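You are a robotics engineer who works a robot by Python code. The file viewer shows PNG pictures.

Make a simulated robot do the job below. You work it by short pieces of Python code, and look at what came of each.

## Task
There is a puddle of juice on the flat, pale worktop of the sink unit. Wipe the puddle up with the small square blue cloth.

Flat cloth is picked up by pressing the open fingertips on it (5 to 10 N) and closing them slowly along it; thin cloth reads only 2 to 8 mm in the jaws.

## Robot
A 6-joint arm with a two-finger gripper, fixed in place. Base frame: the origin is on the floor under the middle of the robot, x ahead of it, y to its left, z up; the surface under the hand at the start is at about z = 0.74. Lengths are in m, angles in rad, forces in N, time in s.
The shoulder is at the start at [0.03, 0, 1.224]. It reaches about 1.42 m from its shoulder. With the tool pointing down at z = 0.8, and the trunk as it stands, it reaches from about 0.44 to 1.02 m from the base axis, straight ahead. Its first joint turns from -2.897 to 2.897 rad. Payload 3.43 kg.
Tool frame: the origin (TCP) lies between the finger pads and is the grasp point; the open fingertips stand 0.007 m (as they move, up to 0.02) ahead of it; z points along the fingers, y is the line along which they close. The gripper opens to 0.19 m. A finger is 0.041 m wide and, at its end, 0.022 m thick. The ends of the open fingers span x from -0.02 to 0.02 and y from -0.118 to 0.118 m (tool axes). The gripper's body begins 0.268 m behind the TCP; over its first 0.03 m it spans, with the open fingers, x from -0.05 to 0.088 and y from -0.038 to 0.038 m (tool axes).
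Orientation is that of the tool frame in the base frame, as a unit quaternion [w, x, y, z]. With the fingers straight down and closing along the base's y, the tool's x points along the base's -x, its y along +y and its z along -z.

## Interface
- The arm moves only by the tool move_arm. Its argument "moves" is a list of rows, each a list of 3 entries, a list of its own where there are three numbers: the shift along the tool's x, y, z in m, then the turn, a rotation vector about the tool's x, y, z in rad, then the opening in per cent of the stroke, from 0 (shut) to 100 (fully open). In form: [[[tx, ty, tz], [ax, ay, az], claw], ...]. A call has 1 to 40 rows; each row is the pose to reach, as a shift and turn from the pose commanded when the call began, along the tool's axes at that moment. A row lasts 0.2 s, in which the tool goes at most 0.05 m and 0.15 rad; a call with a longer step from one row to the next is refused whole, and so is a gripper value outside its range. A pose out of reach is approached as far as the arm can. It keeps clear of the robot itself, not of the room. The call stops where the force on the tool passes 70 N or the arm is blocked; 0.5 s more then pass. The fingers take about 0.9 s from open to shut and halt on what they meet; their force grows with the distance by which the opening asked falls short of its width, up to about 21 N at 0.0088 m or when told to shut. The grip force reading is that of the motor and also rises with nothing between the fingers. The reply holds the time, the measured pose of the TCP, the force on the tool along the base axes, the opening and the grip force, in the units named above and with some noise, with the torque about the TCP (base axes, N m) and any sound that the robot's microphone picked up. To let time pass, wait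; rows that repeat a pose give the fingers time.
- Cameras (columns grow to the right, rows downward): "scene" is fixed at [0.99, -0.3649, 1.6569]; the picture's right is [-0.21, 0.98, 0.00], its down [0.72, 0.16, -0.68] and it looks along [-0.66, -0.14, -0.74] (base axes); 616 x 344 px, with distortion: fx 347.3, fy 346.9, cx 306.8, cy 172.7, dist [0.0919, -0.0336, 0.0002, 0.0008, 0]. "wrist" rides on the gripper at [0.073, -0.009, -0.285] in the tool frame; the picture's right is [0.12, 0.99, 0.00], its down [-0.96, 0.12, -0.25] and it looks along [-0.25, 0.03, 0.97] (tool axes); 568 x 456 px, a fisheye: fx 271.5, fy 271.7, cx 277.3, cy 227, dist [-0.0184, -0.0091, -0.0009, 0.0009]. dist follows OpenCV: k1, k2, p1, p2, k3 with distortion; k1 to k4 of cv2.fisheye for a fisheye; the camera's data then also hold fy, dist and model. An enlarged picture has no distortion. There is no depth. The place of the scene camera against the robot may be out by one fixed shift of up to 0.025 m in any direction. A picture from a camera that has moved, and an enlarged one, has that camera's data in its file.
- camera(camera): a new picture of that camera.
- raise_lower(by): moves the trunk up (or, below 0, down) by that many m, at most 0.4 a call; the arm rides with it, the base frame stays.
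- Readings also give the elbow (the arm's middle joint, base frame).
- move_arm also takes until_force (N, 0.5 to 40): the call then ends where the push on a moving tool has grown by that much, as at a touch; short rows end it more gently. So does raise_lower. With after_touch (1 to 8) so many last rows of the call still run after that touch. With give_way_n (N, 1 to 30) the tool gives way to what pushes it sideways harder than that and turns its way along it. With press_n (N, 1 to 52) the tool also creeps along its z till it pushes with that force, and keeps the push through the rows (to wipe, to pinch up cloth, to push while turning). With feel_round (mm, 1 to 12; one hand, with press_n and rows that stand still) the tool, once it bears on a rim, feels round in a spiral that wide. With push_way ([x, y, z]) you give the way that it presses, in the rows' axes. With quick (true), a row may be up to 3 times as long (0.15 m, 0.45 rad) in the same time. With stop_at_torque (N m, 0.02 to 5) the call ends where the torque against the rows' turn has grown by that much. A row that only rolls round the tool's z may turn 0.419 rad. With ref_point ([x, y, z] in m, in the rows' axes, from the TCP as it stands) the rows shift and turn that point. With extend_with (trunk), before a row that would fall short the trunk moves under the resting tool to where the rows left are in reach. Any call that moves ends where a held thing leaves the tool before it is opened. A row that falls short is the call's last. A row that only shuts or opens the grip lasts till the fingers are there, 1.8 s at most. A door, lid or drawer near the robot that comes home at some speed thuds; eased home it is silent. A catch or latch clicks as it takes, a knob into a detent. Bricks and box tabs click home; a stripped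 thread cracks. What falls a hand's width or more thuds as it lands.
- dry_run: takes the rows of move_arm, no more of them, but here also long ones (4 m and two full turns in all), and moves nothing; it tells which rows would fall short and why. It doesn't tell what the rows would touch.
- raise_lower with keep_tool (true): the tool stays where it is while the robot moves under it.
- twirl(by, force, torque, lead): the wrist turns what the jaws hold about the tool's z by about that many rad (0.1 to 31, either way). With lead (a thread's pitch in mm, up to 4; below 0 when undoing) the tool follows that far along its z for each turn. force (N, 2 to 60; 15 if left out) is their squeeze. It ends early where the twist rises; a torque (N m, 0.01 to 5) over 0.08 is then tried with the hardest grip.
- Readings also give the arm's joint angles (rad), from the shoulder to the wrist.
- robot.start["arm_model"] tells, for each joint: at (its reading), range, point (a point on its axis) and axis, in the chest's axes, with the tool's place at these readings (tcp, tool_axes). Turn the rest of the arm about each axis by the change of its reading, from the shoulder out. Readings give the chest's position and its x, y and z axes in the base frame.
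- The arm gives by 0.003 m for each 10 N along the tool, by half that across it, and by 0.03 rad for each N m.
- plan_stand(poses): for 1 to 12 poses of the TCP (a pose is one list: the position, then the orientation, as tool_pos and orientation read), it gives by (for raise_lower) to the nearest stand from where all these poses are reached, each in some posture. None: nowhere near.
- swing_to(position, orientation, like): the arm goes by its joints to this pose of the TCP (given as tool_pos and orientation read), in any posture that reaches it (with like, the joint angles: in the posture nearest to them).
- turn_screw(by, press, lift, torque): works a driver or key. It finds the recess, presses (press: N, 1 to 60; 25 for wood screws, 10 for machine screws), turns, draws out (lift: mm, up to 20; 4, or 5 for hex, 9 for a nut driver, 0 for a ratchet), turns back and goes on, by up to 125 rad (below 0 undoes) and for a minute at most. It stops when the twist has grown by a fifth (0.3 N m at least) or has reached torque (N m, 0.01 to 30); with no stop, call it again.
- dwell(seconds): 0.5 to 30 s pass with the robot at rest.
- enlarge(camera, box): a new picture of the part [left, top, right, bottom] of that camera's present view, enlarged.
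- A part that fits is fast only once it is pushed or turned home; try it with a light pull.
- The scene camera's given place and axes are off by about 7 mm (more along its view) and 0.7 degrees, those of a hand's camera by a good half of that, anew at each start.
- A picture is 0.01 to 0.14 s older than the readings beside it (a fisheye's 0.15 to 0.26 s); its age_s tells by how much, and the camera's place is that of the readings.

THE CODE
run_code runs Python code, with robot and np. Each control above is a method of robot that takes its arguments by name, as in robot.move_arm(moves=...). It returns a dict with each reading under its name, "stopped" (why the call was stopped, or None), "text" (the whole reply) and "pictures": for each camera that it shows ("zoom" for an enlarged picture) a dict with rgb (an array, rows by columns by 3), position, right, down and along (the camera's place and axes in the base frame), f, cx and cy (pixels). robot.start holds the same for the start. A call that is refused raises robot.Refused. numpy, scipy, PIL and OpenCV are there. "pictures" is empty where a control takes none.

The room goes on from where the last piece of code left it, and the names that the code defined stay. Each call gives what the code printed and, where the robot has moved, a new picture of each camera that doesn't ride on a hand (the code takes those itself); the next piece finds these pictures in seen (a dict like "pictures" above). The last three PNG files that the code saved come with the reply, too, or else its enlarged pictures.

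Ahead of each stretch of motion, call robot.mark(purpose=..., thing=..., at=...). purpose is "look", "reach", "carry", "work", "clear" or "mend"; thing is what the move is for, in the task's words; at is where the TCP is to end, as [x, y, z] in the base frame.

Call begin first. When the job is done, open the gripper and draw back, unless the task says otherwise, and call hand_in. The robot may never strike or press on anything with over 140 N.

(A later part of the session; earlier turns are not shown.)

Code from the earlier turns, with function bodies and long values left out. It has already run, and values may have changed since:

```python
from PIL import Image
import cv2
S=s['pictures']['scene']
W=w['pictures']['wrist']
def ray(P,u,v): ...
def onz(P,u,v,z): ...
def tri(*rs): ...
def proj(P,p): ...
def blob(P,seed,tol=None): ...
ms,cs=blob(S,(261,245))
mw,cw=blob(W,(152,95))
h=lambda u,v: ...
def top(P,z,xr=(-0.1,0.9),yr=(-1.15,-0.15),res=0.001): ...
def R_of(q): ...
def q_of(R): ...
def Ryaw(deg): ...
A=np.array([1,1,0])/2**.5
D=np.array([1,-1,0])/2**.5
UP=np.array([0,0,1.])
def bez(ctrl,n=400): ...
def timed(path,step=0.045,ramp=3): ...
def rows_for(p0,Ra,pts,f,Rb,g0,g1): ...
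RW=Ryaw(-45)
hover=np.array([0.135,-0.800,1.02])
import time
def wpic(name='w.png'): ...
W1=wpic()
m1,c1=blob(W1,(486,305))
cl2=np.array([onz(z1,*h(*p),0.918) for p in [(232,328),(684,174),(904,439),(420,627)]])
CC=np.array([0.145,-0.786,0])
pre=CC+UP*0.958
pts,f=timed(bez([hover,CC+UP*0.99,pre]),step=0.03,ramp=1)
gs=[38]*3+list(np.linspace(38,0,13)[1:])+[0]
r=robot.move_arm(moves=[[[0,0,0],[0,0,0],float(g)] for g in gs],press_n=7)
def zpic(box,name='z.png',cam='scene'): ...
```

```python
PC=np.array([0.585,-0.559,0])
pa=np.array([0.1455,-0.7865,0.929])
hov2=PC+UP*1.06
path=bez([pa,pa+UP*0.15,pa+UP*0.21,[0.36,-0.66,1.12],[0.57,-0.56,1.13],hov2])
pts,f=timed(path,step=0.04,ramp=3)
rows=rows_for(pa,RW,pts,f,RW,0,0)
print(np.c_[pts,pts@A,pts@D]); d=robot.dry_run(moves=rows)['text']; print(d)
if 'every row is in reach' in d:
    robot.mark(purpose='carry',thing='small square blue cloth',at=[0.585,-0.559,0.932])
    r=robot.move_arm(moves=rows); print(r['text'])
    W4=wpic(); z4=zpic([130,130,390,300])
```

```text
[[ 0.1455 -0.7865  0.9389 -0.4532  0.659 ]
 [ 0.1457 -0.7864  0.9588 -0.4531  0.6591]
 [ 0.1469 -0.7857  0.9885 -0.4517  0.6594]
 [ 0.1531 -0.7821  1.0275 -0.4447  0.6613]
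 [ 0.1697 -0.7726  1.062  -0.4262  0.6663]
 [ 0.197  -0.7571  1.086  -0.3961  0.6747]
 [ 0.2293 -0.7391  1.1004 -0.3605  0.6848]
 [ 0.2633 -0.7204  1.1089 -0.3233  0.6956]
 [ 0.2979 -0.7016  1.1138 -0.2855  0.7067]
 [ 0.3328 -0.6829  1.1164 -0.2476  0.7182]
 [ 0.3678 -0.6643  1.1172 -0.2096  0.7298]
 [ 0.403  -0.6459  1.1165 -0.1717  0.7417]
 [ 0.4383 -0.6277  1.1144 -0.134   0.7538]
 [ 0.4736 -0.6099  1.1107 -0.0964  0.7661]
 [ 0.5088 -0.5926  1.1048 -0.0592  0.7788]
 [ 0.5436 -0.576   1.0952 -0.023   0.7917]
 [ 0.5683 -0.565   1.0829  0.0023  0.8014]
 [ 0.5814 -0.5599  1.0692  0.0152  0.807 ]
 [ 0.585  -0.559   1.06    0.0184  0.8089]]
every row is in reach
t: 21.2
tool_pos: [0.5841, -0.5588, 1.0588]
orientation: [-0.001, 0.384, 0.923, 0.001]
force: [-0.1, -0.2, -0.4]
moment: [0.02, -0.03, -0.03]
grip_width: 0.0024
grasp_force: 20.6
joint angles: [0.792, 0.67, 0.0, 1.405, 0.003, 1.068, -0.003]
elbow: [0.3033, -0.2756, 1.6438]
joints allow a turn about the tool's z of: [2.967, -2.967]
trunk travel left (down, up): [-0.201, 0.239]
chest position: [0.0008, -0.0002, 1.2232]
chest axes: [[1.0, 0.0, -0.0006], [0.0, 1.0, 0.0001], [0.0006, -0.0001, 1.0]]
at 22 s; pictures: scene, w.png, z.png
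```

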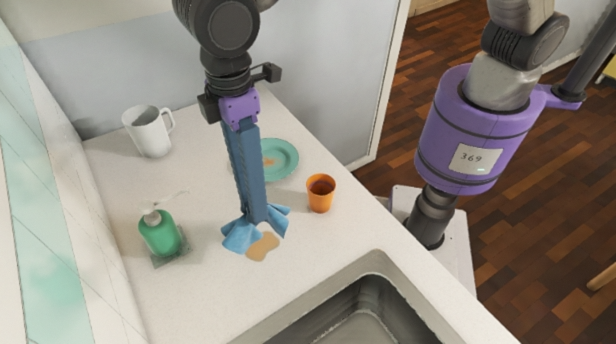

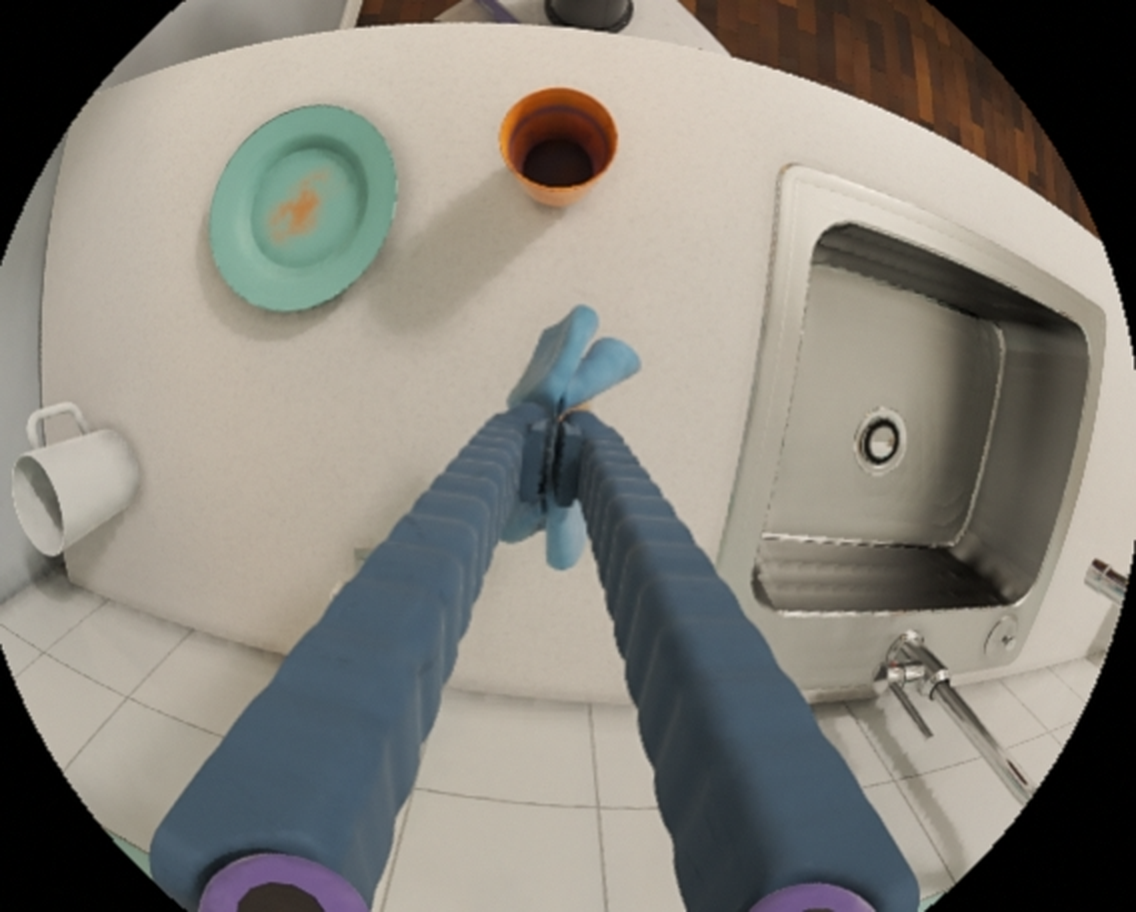

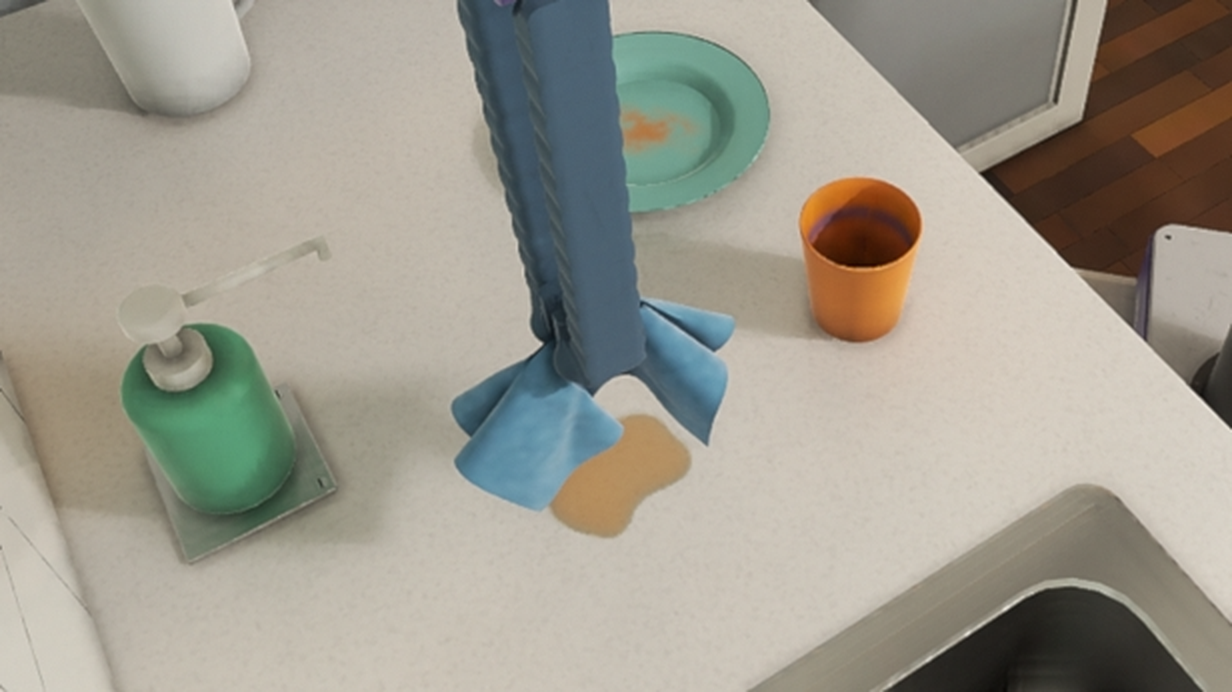

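```python
vv,uu=np.nonzero(mw); PP=np.array([onz(W,u,v,0.915) for u,v in zip(uu,vv)])
print('puddle a',(PP@A).min(),(PP@A).max(),'d',(PP@D).min(),(PP@D).max(),PP.mean(0))
cup=onz(W4,*h(558,207),0.915); print('cup near edge',cup@A,cup@D)
robot.mark(purpose='carry',thing='small square blue cloth',at=[0.585,-0.559,0.932])
pre=PC+UP*0.95
pts,f=timed(bez([hov2,pre]),step=0.02,ramp=1)
r=robot.move_arm(moves=rows_for(hov2,RW,pts,f,RW,0,0)); print(r['tool_pos'],r['force'],r['stopped'])
r=robot.move_arm(moves=[[[0,0,0.003*i],[0,0,0],0] for i in range(1,10)],until_force=4); print(r['text'])
W5=wpic(); z5=zpic([130,130,390,300])
```

```text
puddle a -0.020746481674662434 0.05402195080223516 d 0.7649040280988092 0.8532871281832509 [ 0.5836 -0.5604  0.915 ]
cup near edge 0.0007171588276023176 0.6456988575270444
[0.5853, -0.559, 0.9492] [0.2, -0.1, 0.0] None
t: 25.5
tool_pos: [0.5841, -0.5601, 0.9337]
orientation: [-0.002, 0.384, 0.923, 0.001]
force: [-0.5, -0.2, 2.9]
moment: [0.01, 0.01, -0.03]
grip_width: 0.0024
grasp_force: 20.8
joint angles: [0.791, 0.78, 0.0, 1.501, 0.002, 0.862, -0.002]
elbow: [0.3331, -0.3072, 1.5954]
joints allow a turn about the tool's z of: [2.967, -2.967]
trunk travel left (down, up): [-0.201, 0.239]
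chest position: [0.0008, -0.0001, 1.2232]
chest axes: [[1.0, 0.0, -0.0007], [0.0, 1.0, 0.0], [0.0007, 0.0, 1.0]]
stopped in row 7: the force on the tool changed by as much as was asked; the commanded pose now lies on the row's line, as far along as the tool got
at 26 s; pictures: scene, w.png, z.png
```

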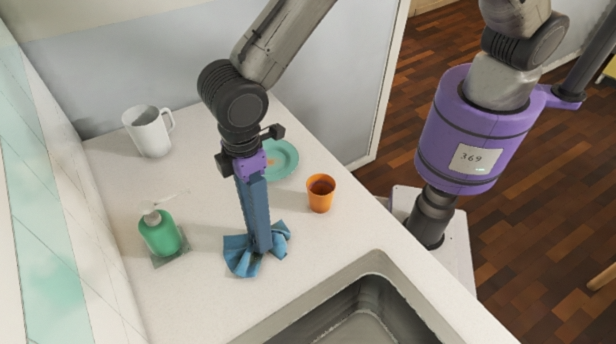

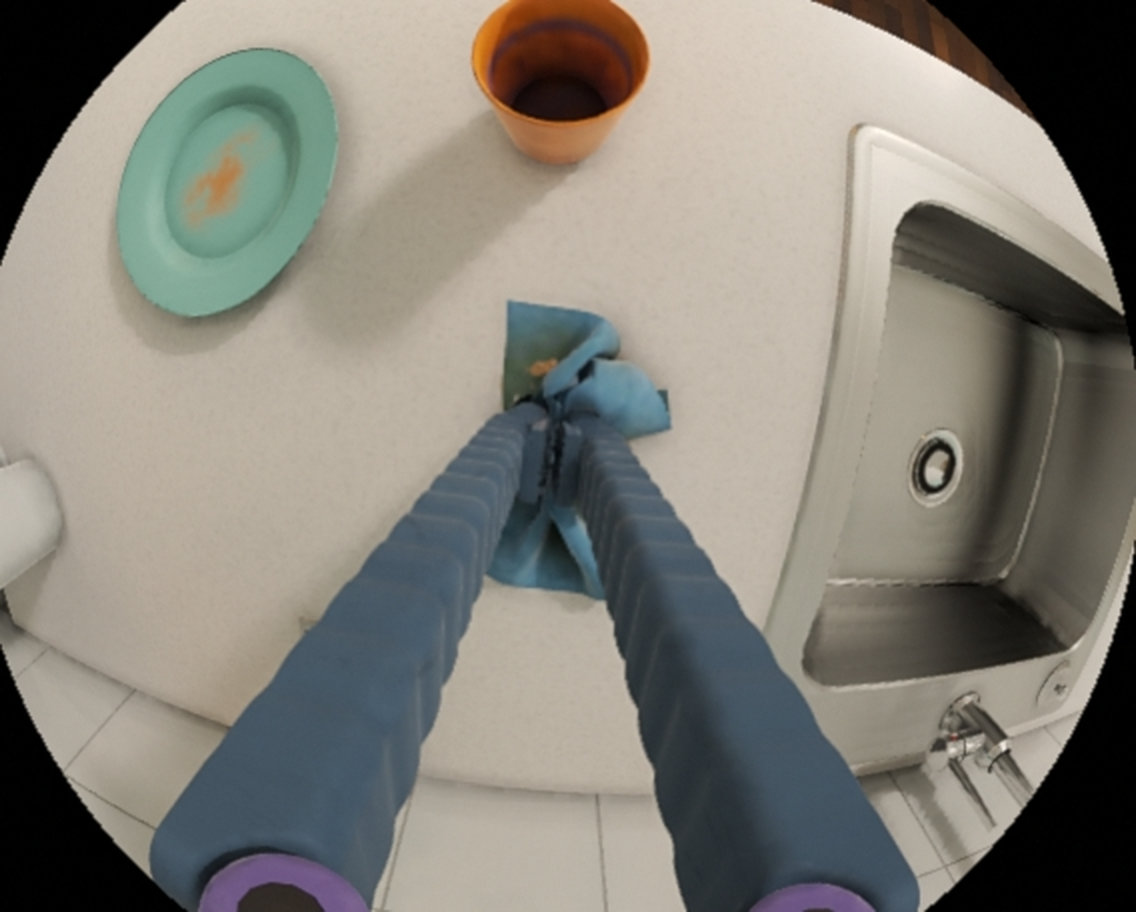

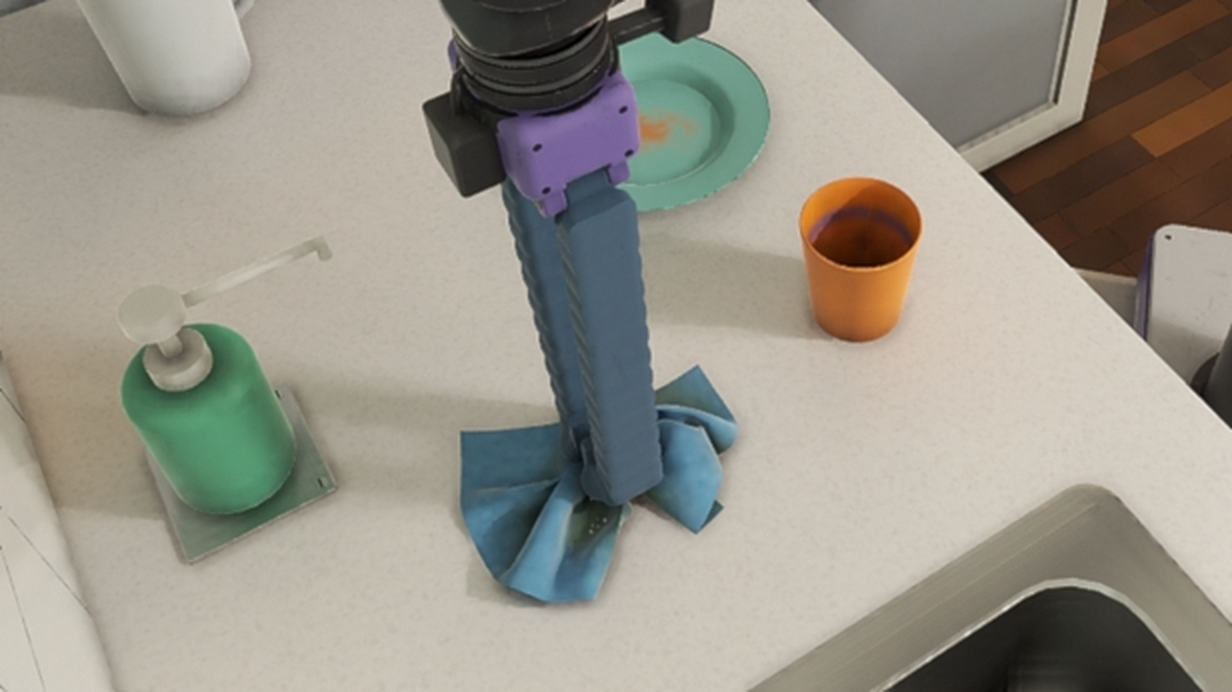

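```python
robot.mark(purpose='work',thing='puddle of juice',at=[0.584,-0.560,0.932])
th=np.linspace(0,2*np.pi*2.75,800); u=th/(2*np.pi)
rad=np.interp(u,[0,0.75,1.8,2.75],[0,1,1,0])
path=(0.034*rad*np.cos(th))[:,None]*A+(0.038*rad*np.sin(th))[:,None]*D
pts,f=timed(path,step=0.0128,ramp=2); print(len(pts))
rows=rows_for(np.zeros(3),RW,pts,f,RW,0,0)
assert len(rows)<=40
r=robot.move_arm(moves=rows,press_n=6); print(r['text'])
W6=wpic(); z6=zpic([130,130,390,300])
```

```text
38
t: 33.5
tool_pos: [0.5856, -0.5596, 0.9321]
orientation: [-0.002, 0.384, 0.923, 0.001]
force: [-2.7, -0.8, 5.4]
moment: [0.04, 0.05, 0.01]
grip_width: 0.0024
grasp_force: 21.0
joint angles: [0.791, 0.784, 0.0, 1.499, 0.0, 0.862, -0.002]
elbow: [0.3339, -0.3083, 1.5976]
joints allow a turn about the tool's z of: [2.967, -2.967]
trunk travel left (down, up): [-0.201, 0.239]
chest position: [0.0006, -0.0001, 1.2232]
chest axes: [[1.0, 0.0, -0.0005], [0.0, 1.0, 0.0], [0.0005, 0.0, 1.0]]
at 34 s; pictures: scene, w.png, z.png
```

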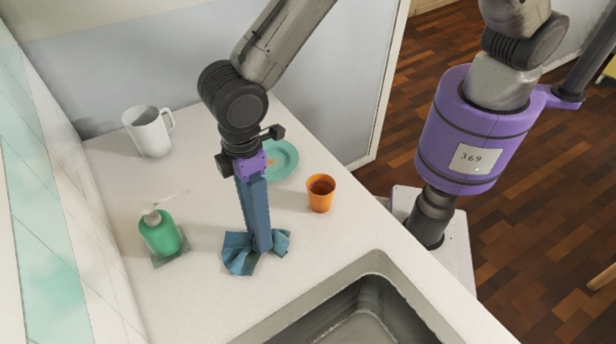

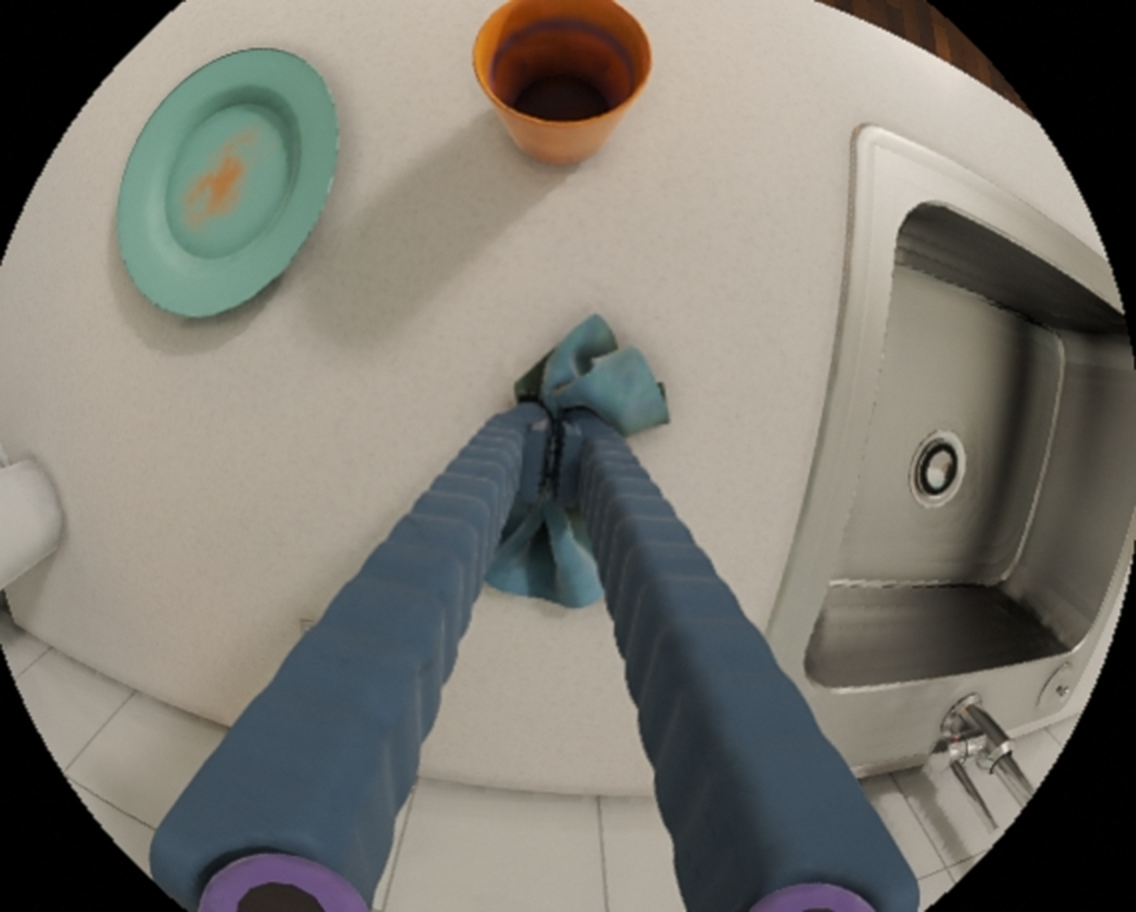

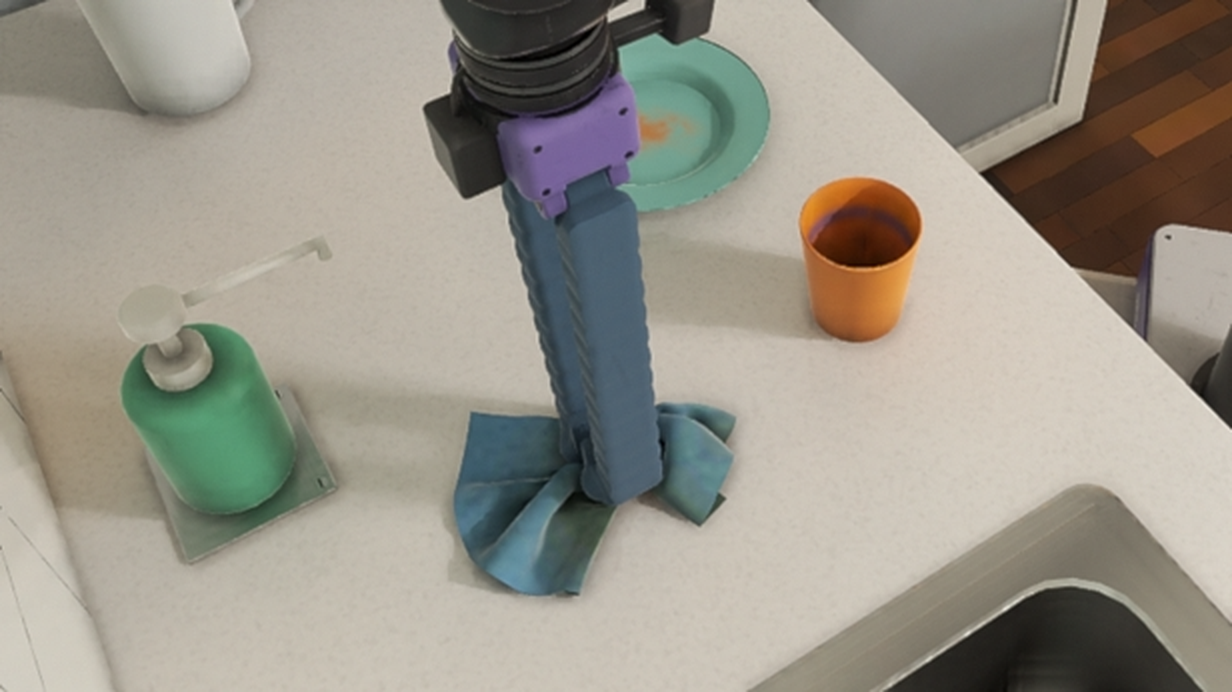

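```python
pa=np.array([0.585,-0.5598,0.931])
mid=np.array([0.52,-0.588,1.10])
robot.mark(purpose='carry',thing='small square blue cloth',at=mid.tolist())
pts,f=timed(bez([pa,pa+UP*0.09,pa+UP*0.155,mid]),step=0.035,ramp=2)
r=robot.move_arm(moves=rows_for(pa,RW,pts,f,RW,0,0)); print(r['text'])
W7=wpic(); z7=zpic([130,130,390,300]); z8=zpic([200,205,330,295],'z2.png')
```

```text
t: 36.0
tool_pos: [0.5176, -0.5874, 1.0981]
orientation: [-0.001, 0.384, 0.923, 0.002]
force: [-0.6, 0.0, 0.4]
moment: [0.08, -0.02, 0.02]
grip_width: 0.0024
grasp_force: 21.2
joint angles: [0.878, 0.602, 0.0, 1.436, 0.003, 1.107, -0.091]
elbow: [0.2584, -0.2789, 1.6712]
joints allow a turn about the tool's z of: [2.967, -2.793]
trunk travel left (down, up): [-0.201, 0.239]
chest position: [0.0007, -0.0003, 1.2232]
chest axes: [[1.0, 0.0, -0.0006], [0.0, 1.0, 0.0002], [0.0006, -0.0002, 1.0]]
at 37 s; pictures: scene, w.png, z.png, z2.png
```

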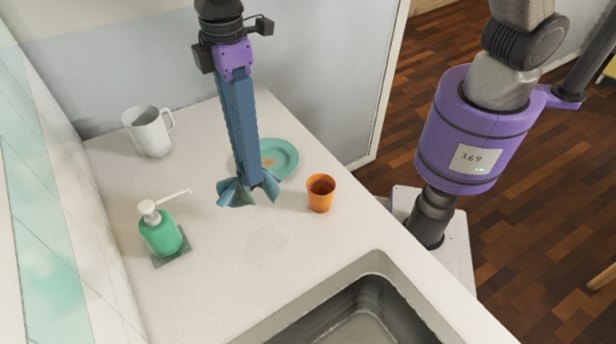

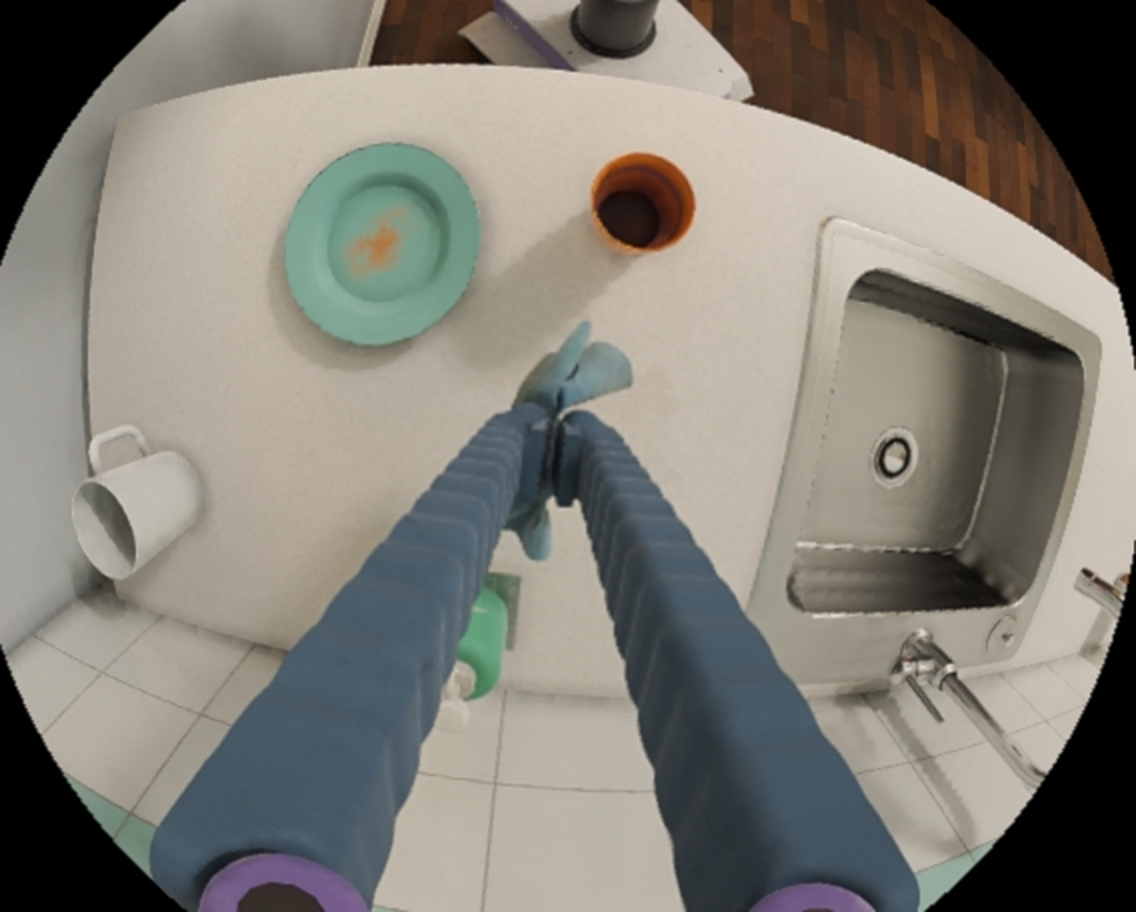

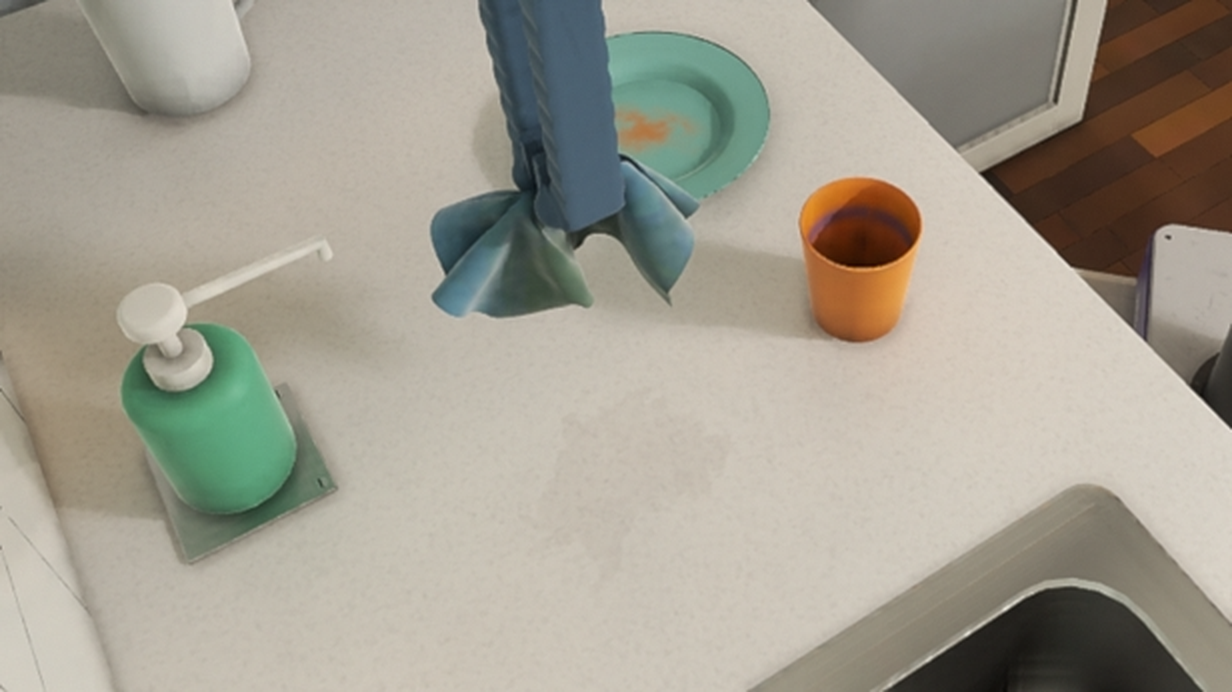

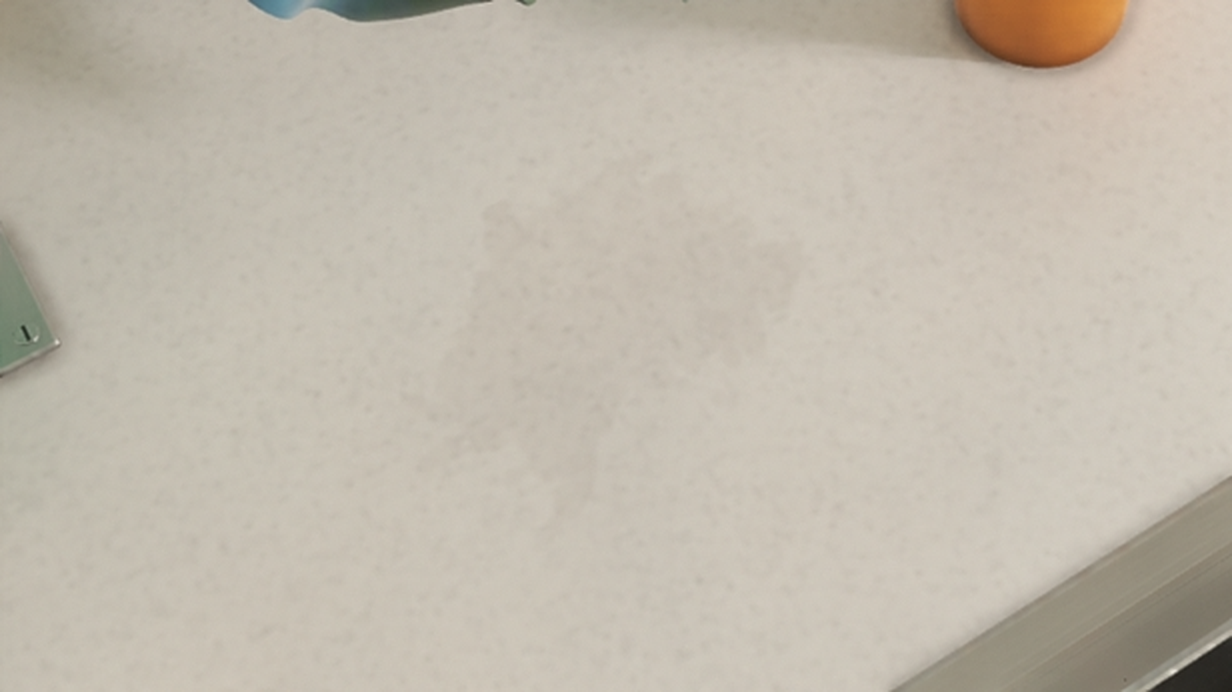

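```python
def avg(box,n=4):
    ims=[];
    for i in range(n):
        q=robot.enlarge(camera='scene',box=box); P=q['pictures']['zoom']; ims.append(P['rgb'].astype('f4'))
    P=dict(P); P['rgb']=np.mean(ims,0); return P,q
P8,q=avg([200,205,330,295]); print(q['text'])
def enh(im,name):
    im=cv2.GaussianBlur(im.astype('f4'),(0,0),1.2); m=np.median(im.reshape(-1,3),0)
    Image.fromarray(np.clip((im-m)*8+128,0,255).astype('u1')).resize((1232,692),Image.LANCZOS).save(name)
enh(P8['rgb'],'e.png')
def stats(im):
    im=im.astype('f4')
    ins=im[120:180,260:320].mean((0,1)); ins2=im[120:160,350:385].mean((0,1)); out=(im[120:180,180:220].mean((0,1))+im[190:230,330:400].mean((0,1)))/2
    return ins/out,ins2/out
print(stats(z8['rgb']),stats(P8['rgb']))
time.sleep(3)
P9,q=avg([200,205,330,295]); print(stats(P9['rgb']))
z9=zpic([220,215,305,275],'z2.png')
```

```text
3.89 times; it has an f, cx and cy of its own
(array([0.9814, 0.9728, 0.9694], dtype=float32), array([0.9845, 0.9754, 0.9733], dtype=float32)) (array([0.9843, 0.9766, 0.9736], dtype=float32), array([0.9873, 0.9793, 0.9781], dtype=float32))
(array([0.9842, 0.9765, 0.9736], dtype=float32), array([0.9871, 0.9794, 0.9781], dtype=float32))
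at 39 s; pictures: e.png, z2.png
```

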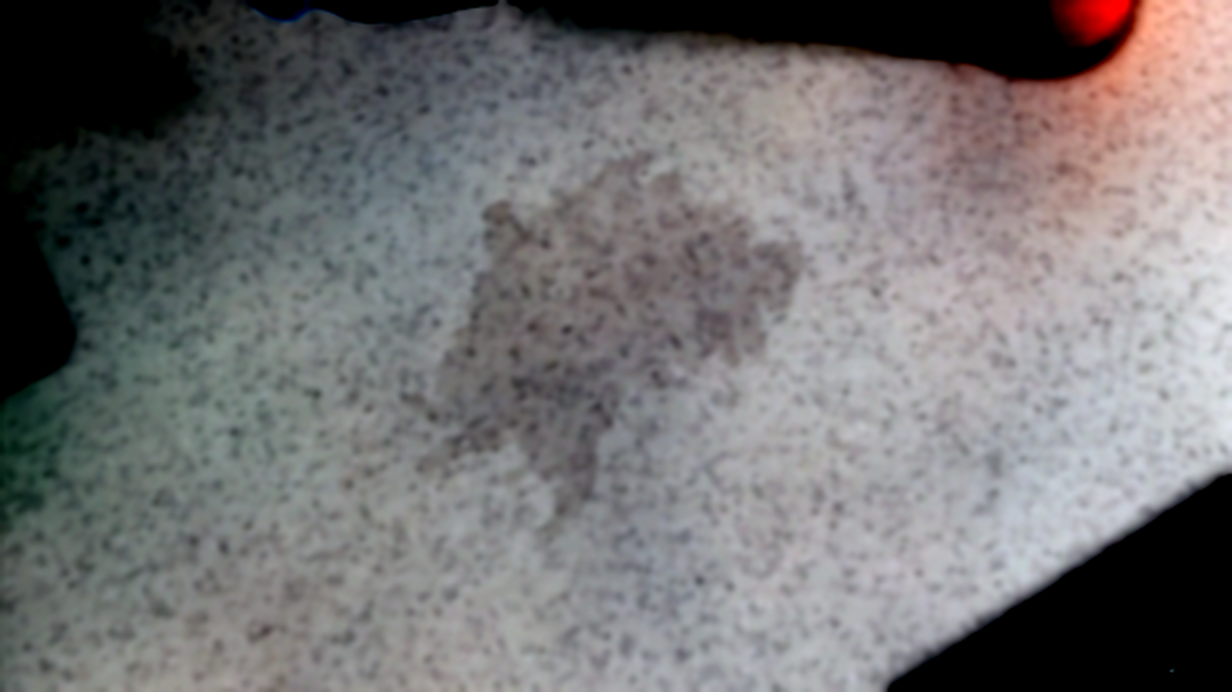

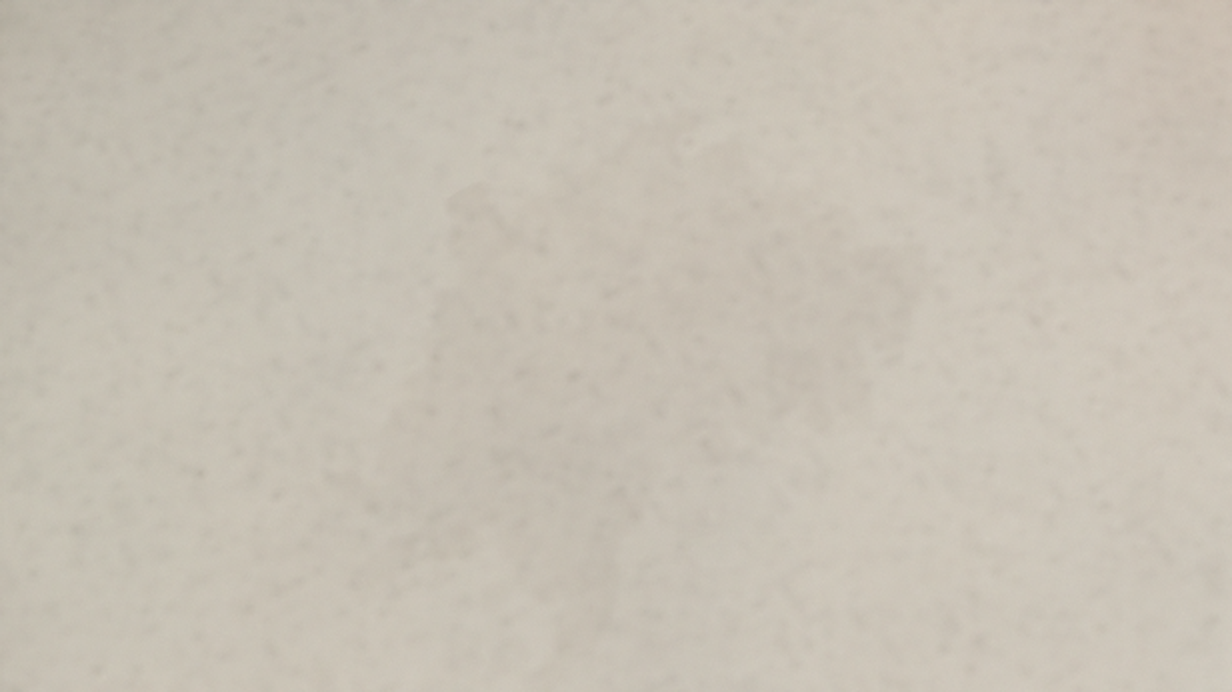

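```python
robot.mark(purpose='carry',thing='small square blue cloth',at=[0.145,-0.786,0.938])
end=CC+UP*0.938
path=bez([mid,[0.38,-0.66,1.115],[0.2,-0.76,1.12],CC+UP*1.13,CC+UP*1.06,end])
pts,f=timed(path,step=0.04,ramp=4)
rows=rows_for(mid,RW,pts,f,RW,0,0)
d=robot.dry_run(moves=rows)['text']; print(d,len(rows))
if 'every row is in reach' in d:
    r=robot.move_arm(moves=rows); print(r['text'])
    P10,q=avg([200,205,330,295],2); print(stats(P10['rgb'])); enh(P10['rgb'],'e.png')
    W8=wpic(); z10=zpic([110,70,360,290])
```

```text
every row is in reach 18
t: 42.6
tool_pos: [0.1445, -0.7857, 0.9389]
orientation: [-0.003, 0.384, 0.923, -0.001]
force: [-0.6, -0.8, 3.3]
moment: [0.0, -0.01, -0.01]
grip_width: 0.0024
grasp_force: 20.9
joint angles: [1.422, 0.785, 0.0, 1.48, -0.007, 0.876, -0.63]
elbow: [0.0942, -0.4323, 1.5942]
joints allow a turn about the tool's z of: [3.665, -2.269]
trunk travel left (down, up): [-0.201, 0.239]
chest position: [-0.0006, 0.0005, 1.2239]
chest axes: [[1.0, 0.0, -0.0001], [0.0, 1.0, -0.0001], [0.0001, 0.0001, 1.0]]
(array([0.9956, 0.9904, 0.9879], dtype=float32), array([0.9956, 0.9898, 0.9888], dtype=float32))
at 43 s; pictures: scene, e.png, w.png, z.png
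```

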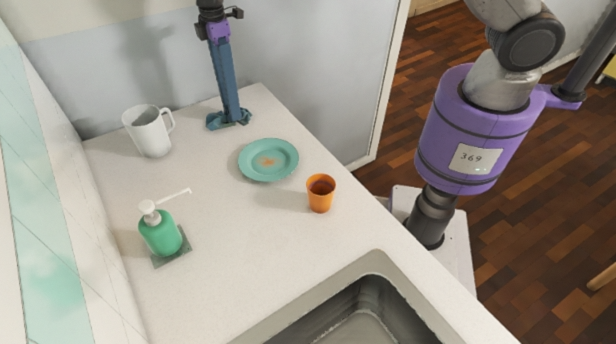

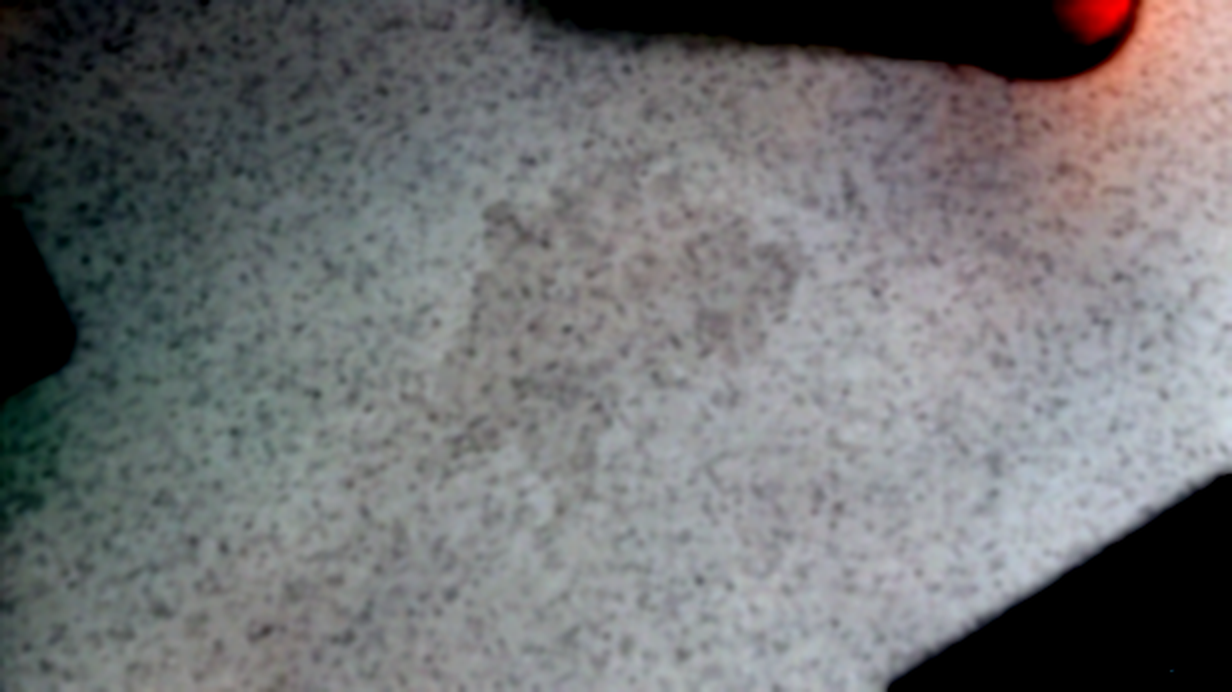

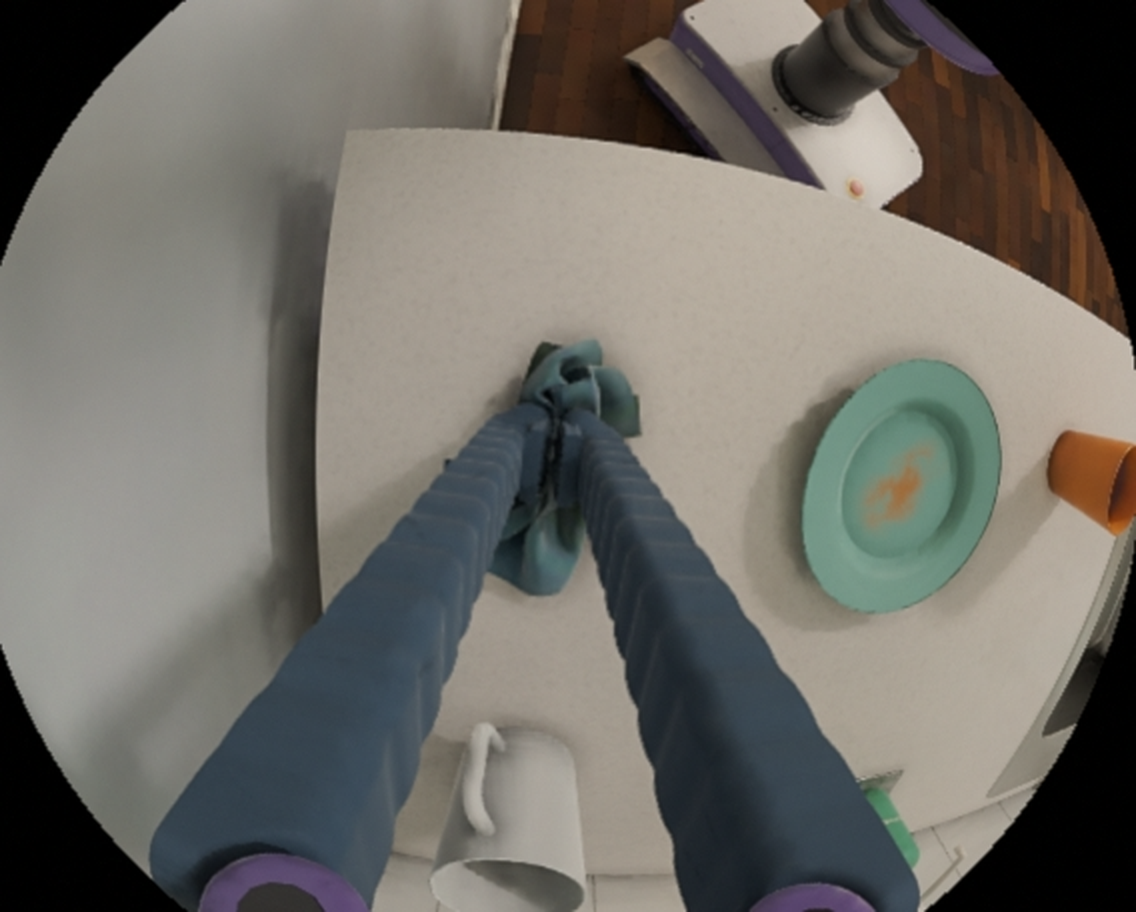

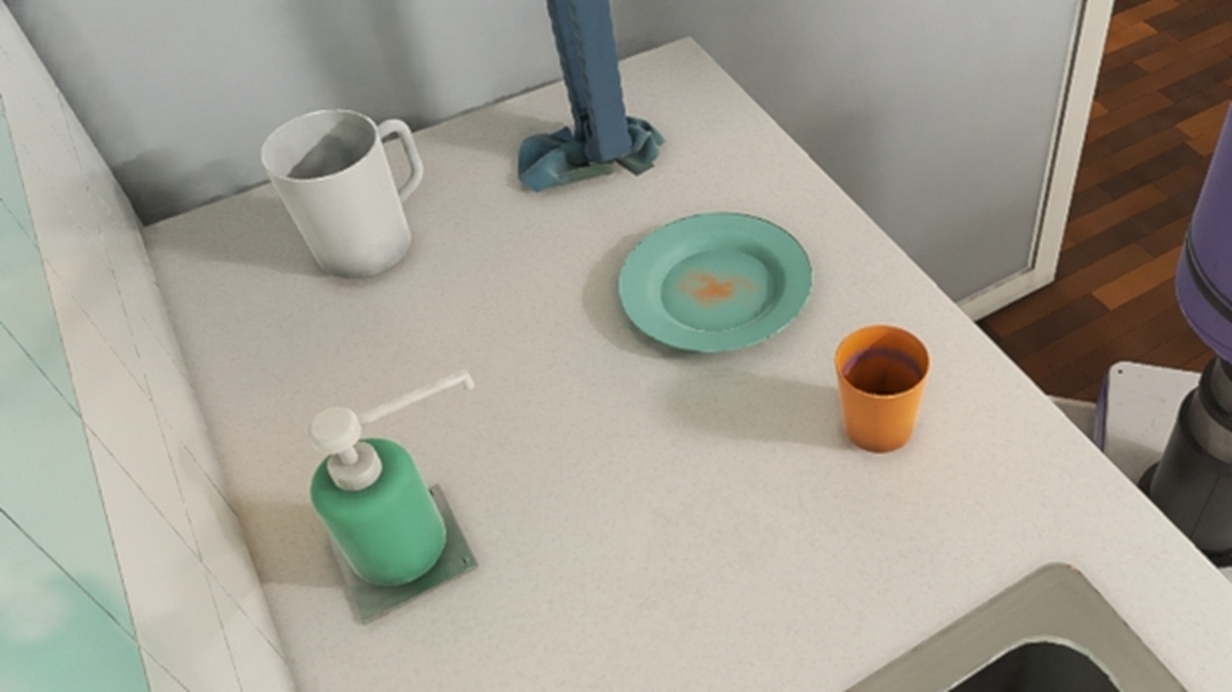

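```python
fin=CC+UP*1.11+A*0.025-D*0.02
robot.mark(purpose='clear',thing='small square blue cloth',at=fin.tolist())
pts,f=timed(bez([end+UP*0.008,end+UP*0.1,fin]),step=0.035,ramp=2)
rows=[[[0,0,-0.001],[0,0,0],10],[[0,0,-0.003],[0,0,0],20],[[0,0,-0.008],[0,0,0],30]]+rows_for(end,RW,pts,f,RW,35,100)
r=robot.move_arm(moves=rows); print(r['text'])
P11,q=avg([200,205,330,295],2); print(stats(P11['rgb'])); enh(P11['rgb'],'e.png')
W9=wpic(); z11=zpic([110,70,360,290])
```

```text
t: 46.0
tool_pos: [0.1478, -0.7548, 1.1084]
orientation: [0.001, 0.384, 0.923, -0.001]
force: [0.3, -0.4, -0.5]
moment: [-0.03, 0.02, 0.0]
grip_width: 0.1896
grasp_force: 0.2
joint angles: [1.415, 0.592, 0.0, 1.428, -0.002, 1.119, -0.627]
elbow: [0.0846, -0.3518, 1.6712]
joints allow a turn about the tool's z of: [3.491, -2.269]
trunk travel left (down, up): [-0.201, 0.239]
chest position: [-0.0005, 0.0003, 1.2238]
chest axes: [[1.0, 0.0, -0.0002], [0.0, 1.0, 0.0002], [0.0002, -0.0002, 1.0]]
(array([0.9977, 0.9926, 0.9906], dtype=float32), array([0.9964, 0.9907, 0.9906], dtype=float32))
at 46 s; pictures: scene, e.png, w.png, z.png
```

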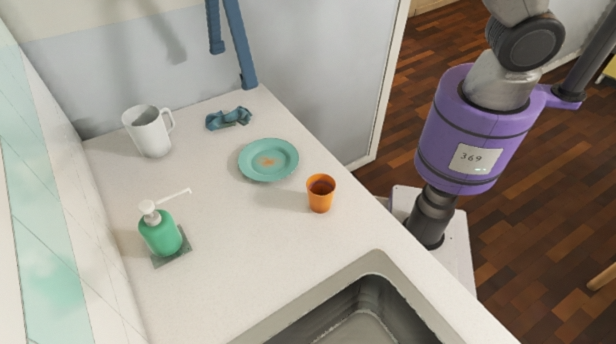

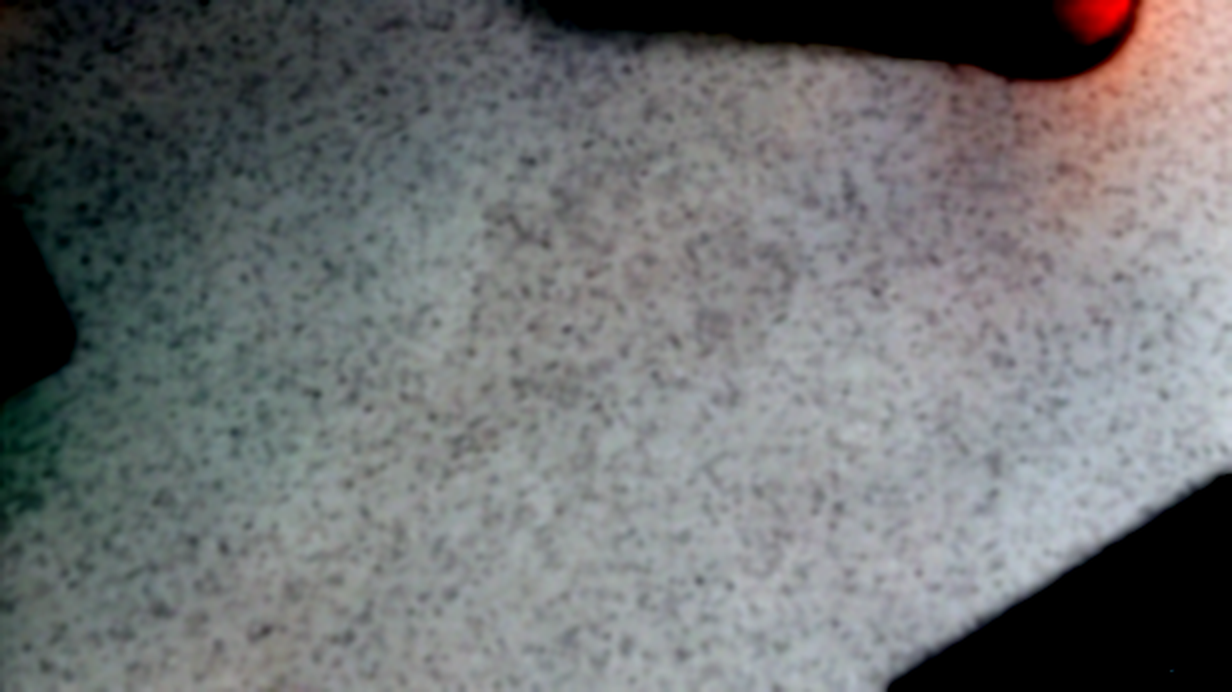

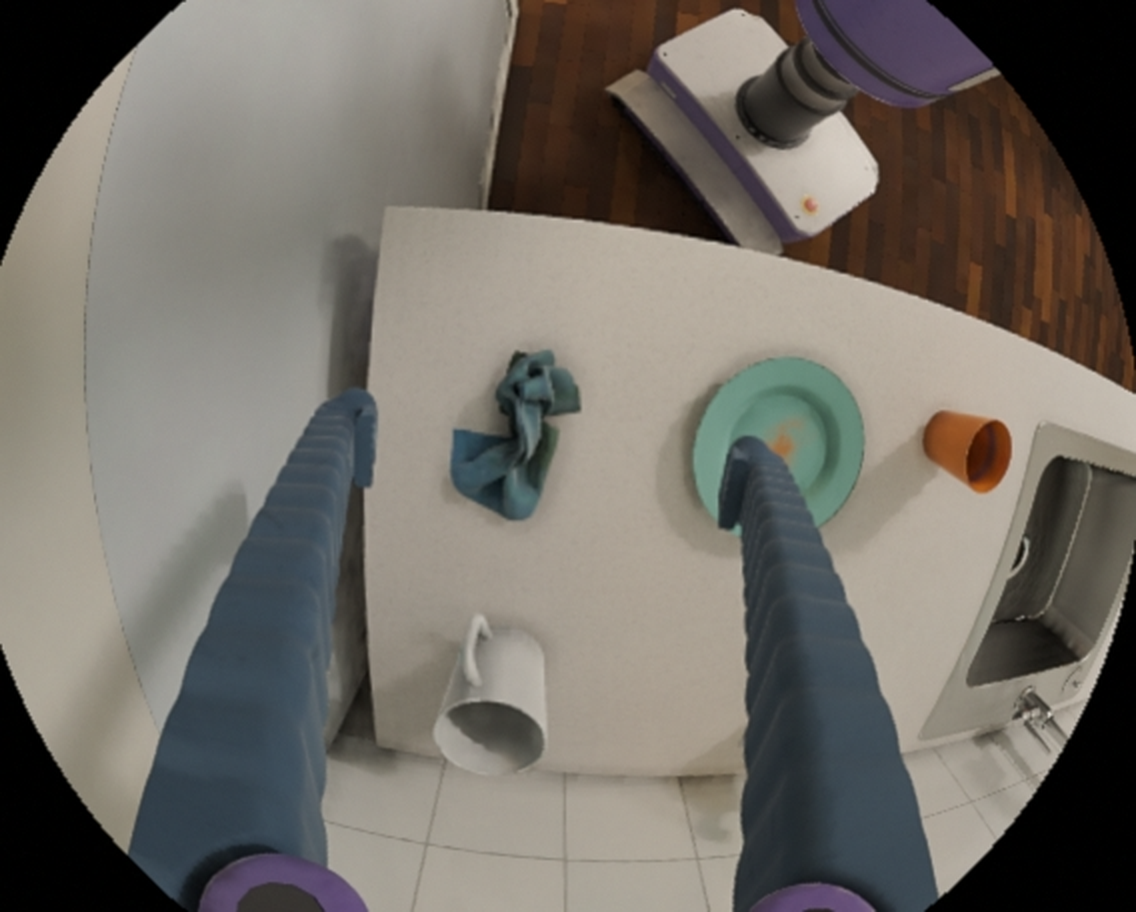

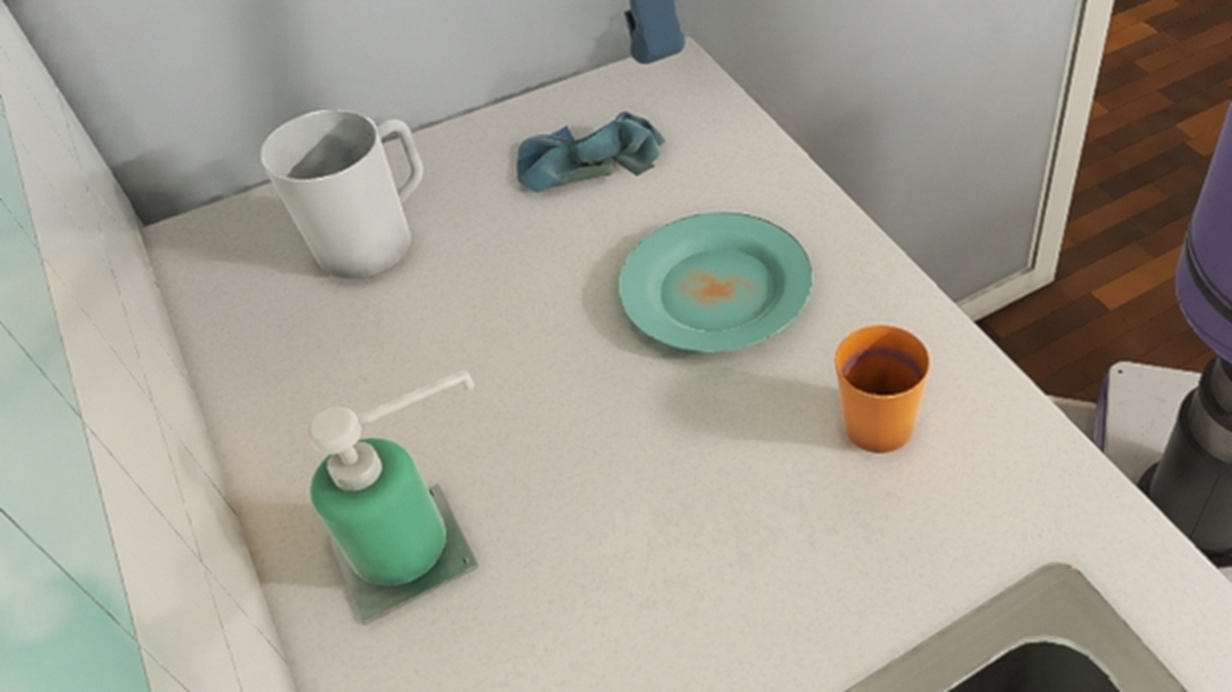

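Request:
hand_in()

```text
Handed in.
```

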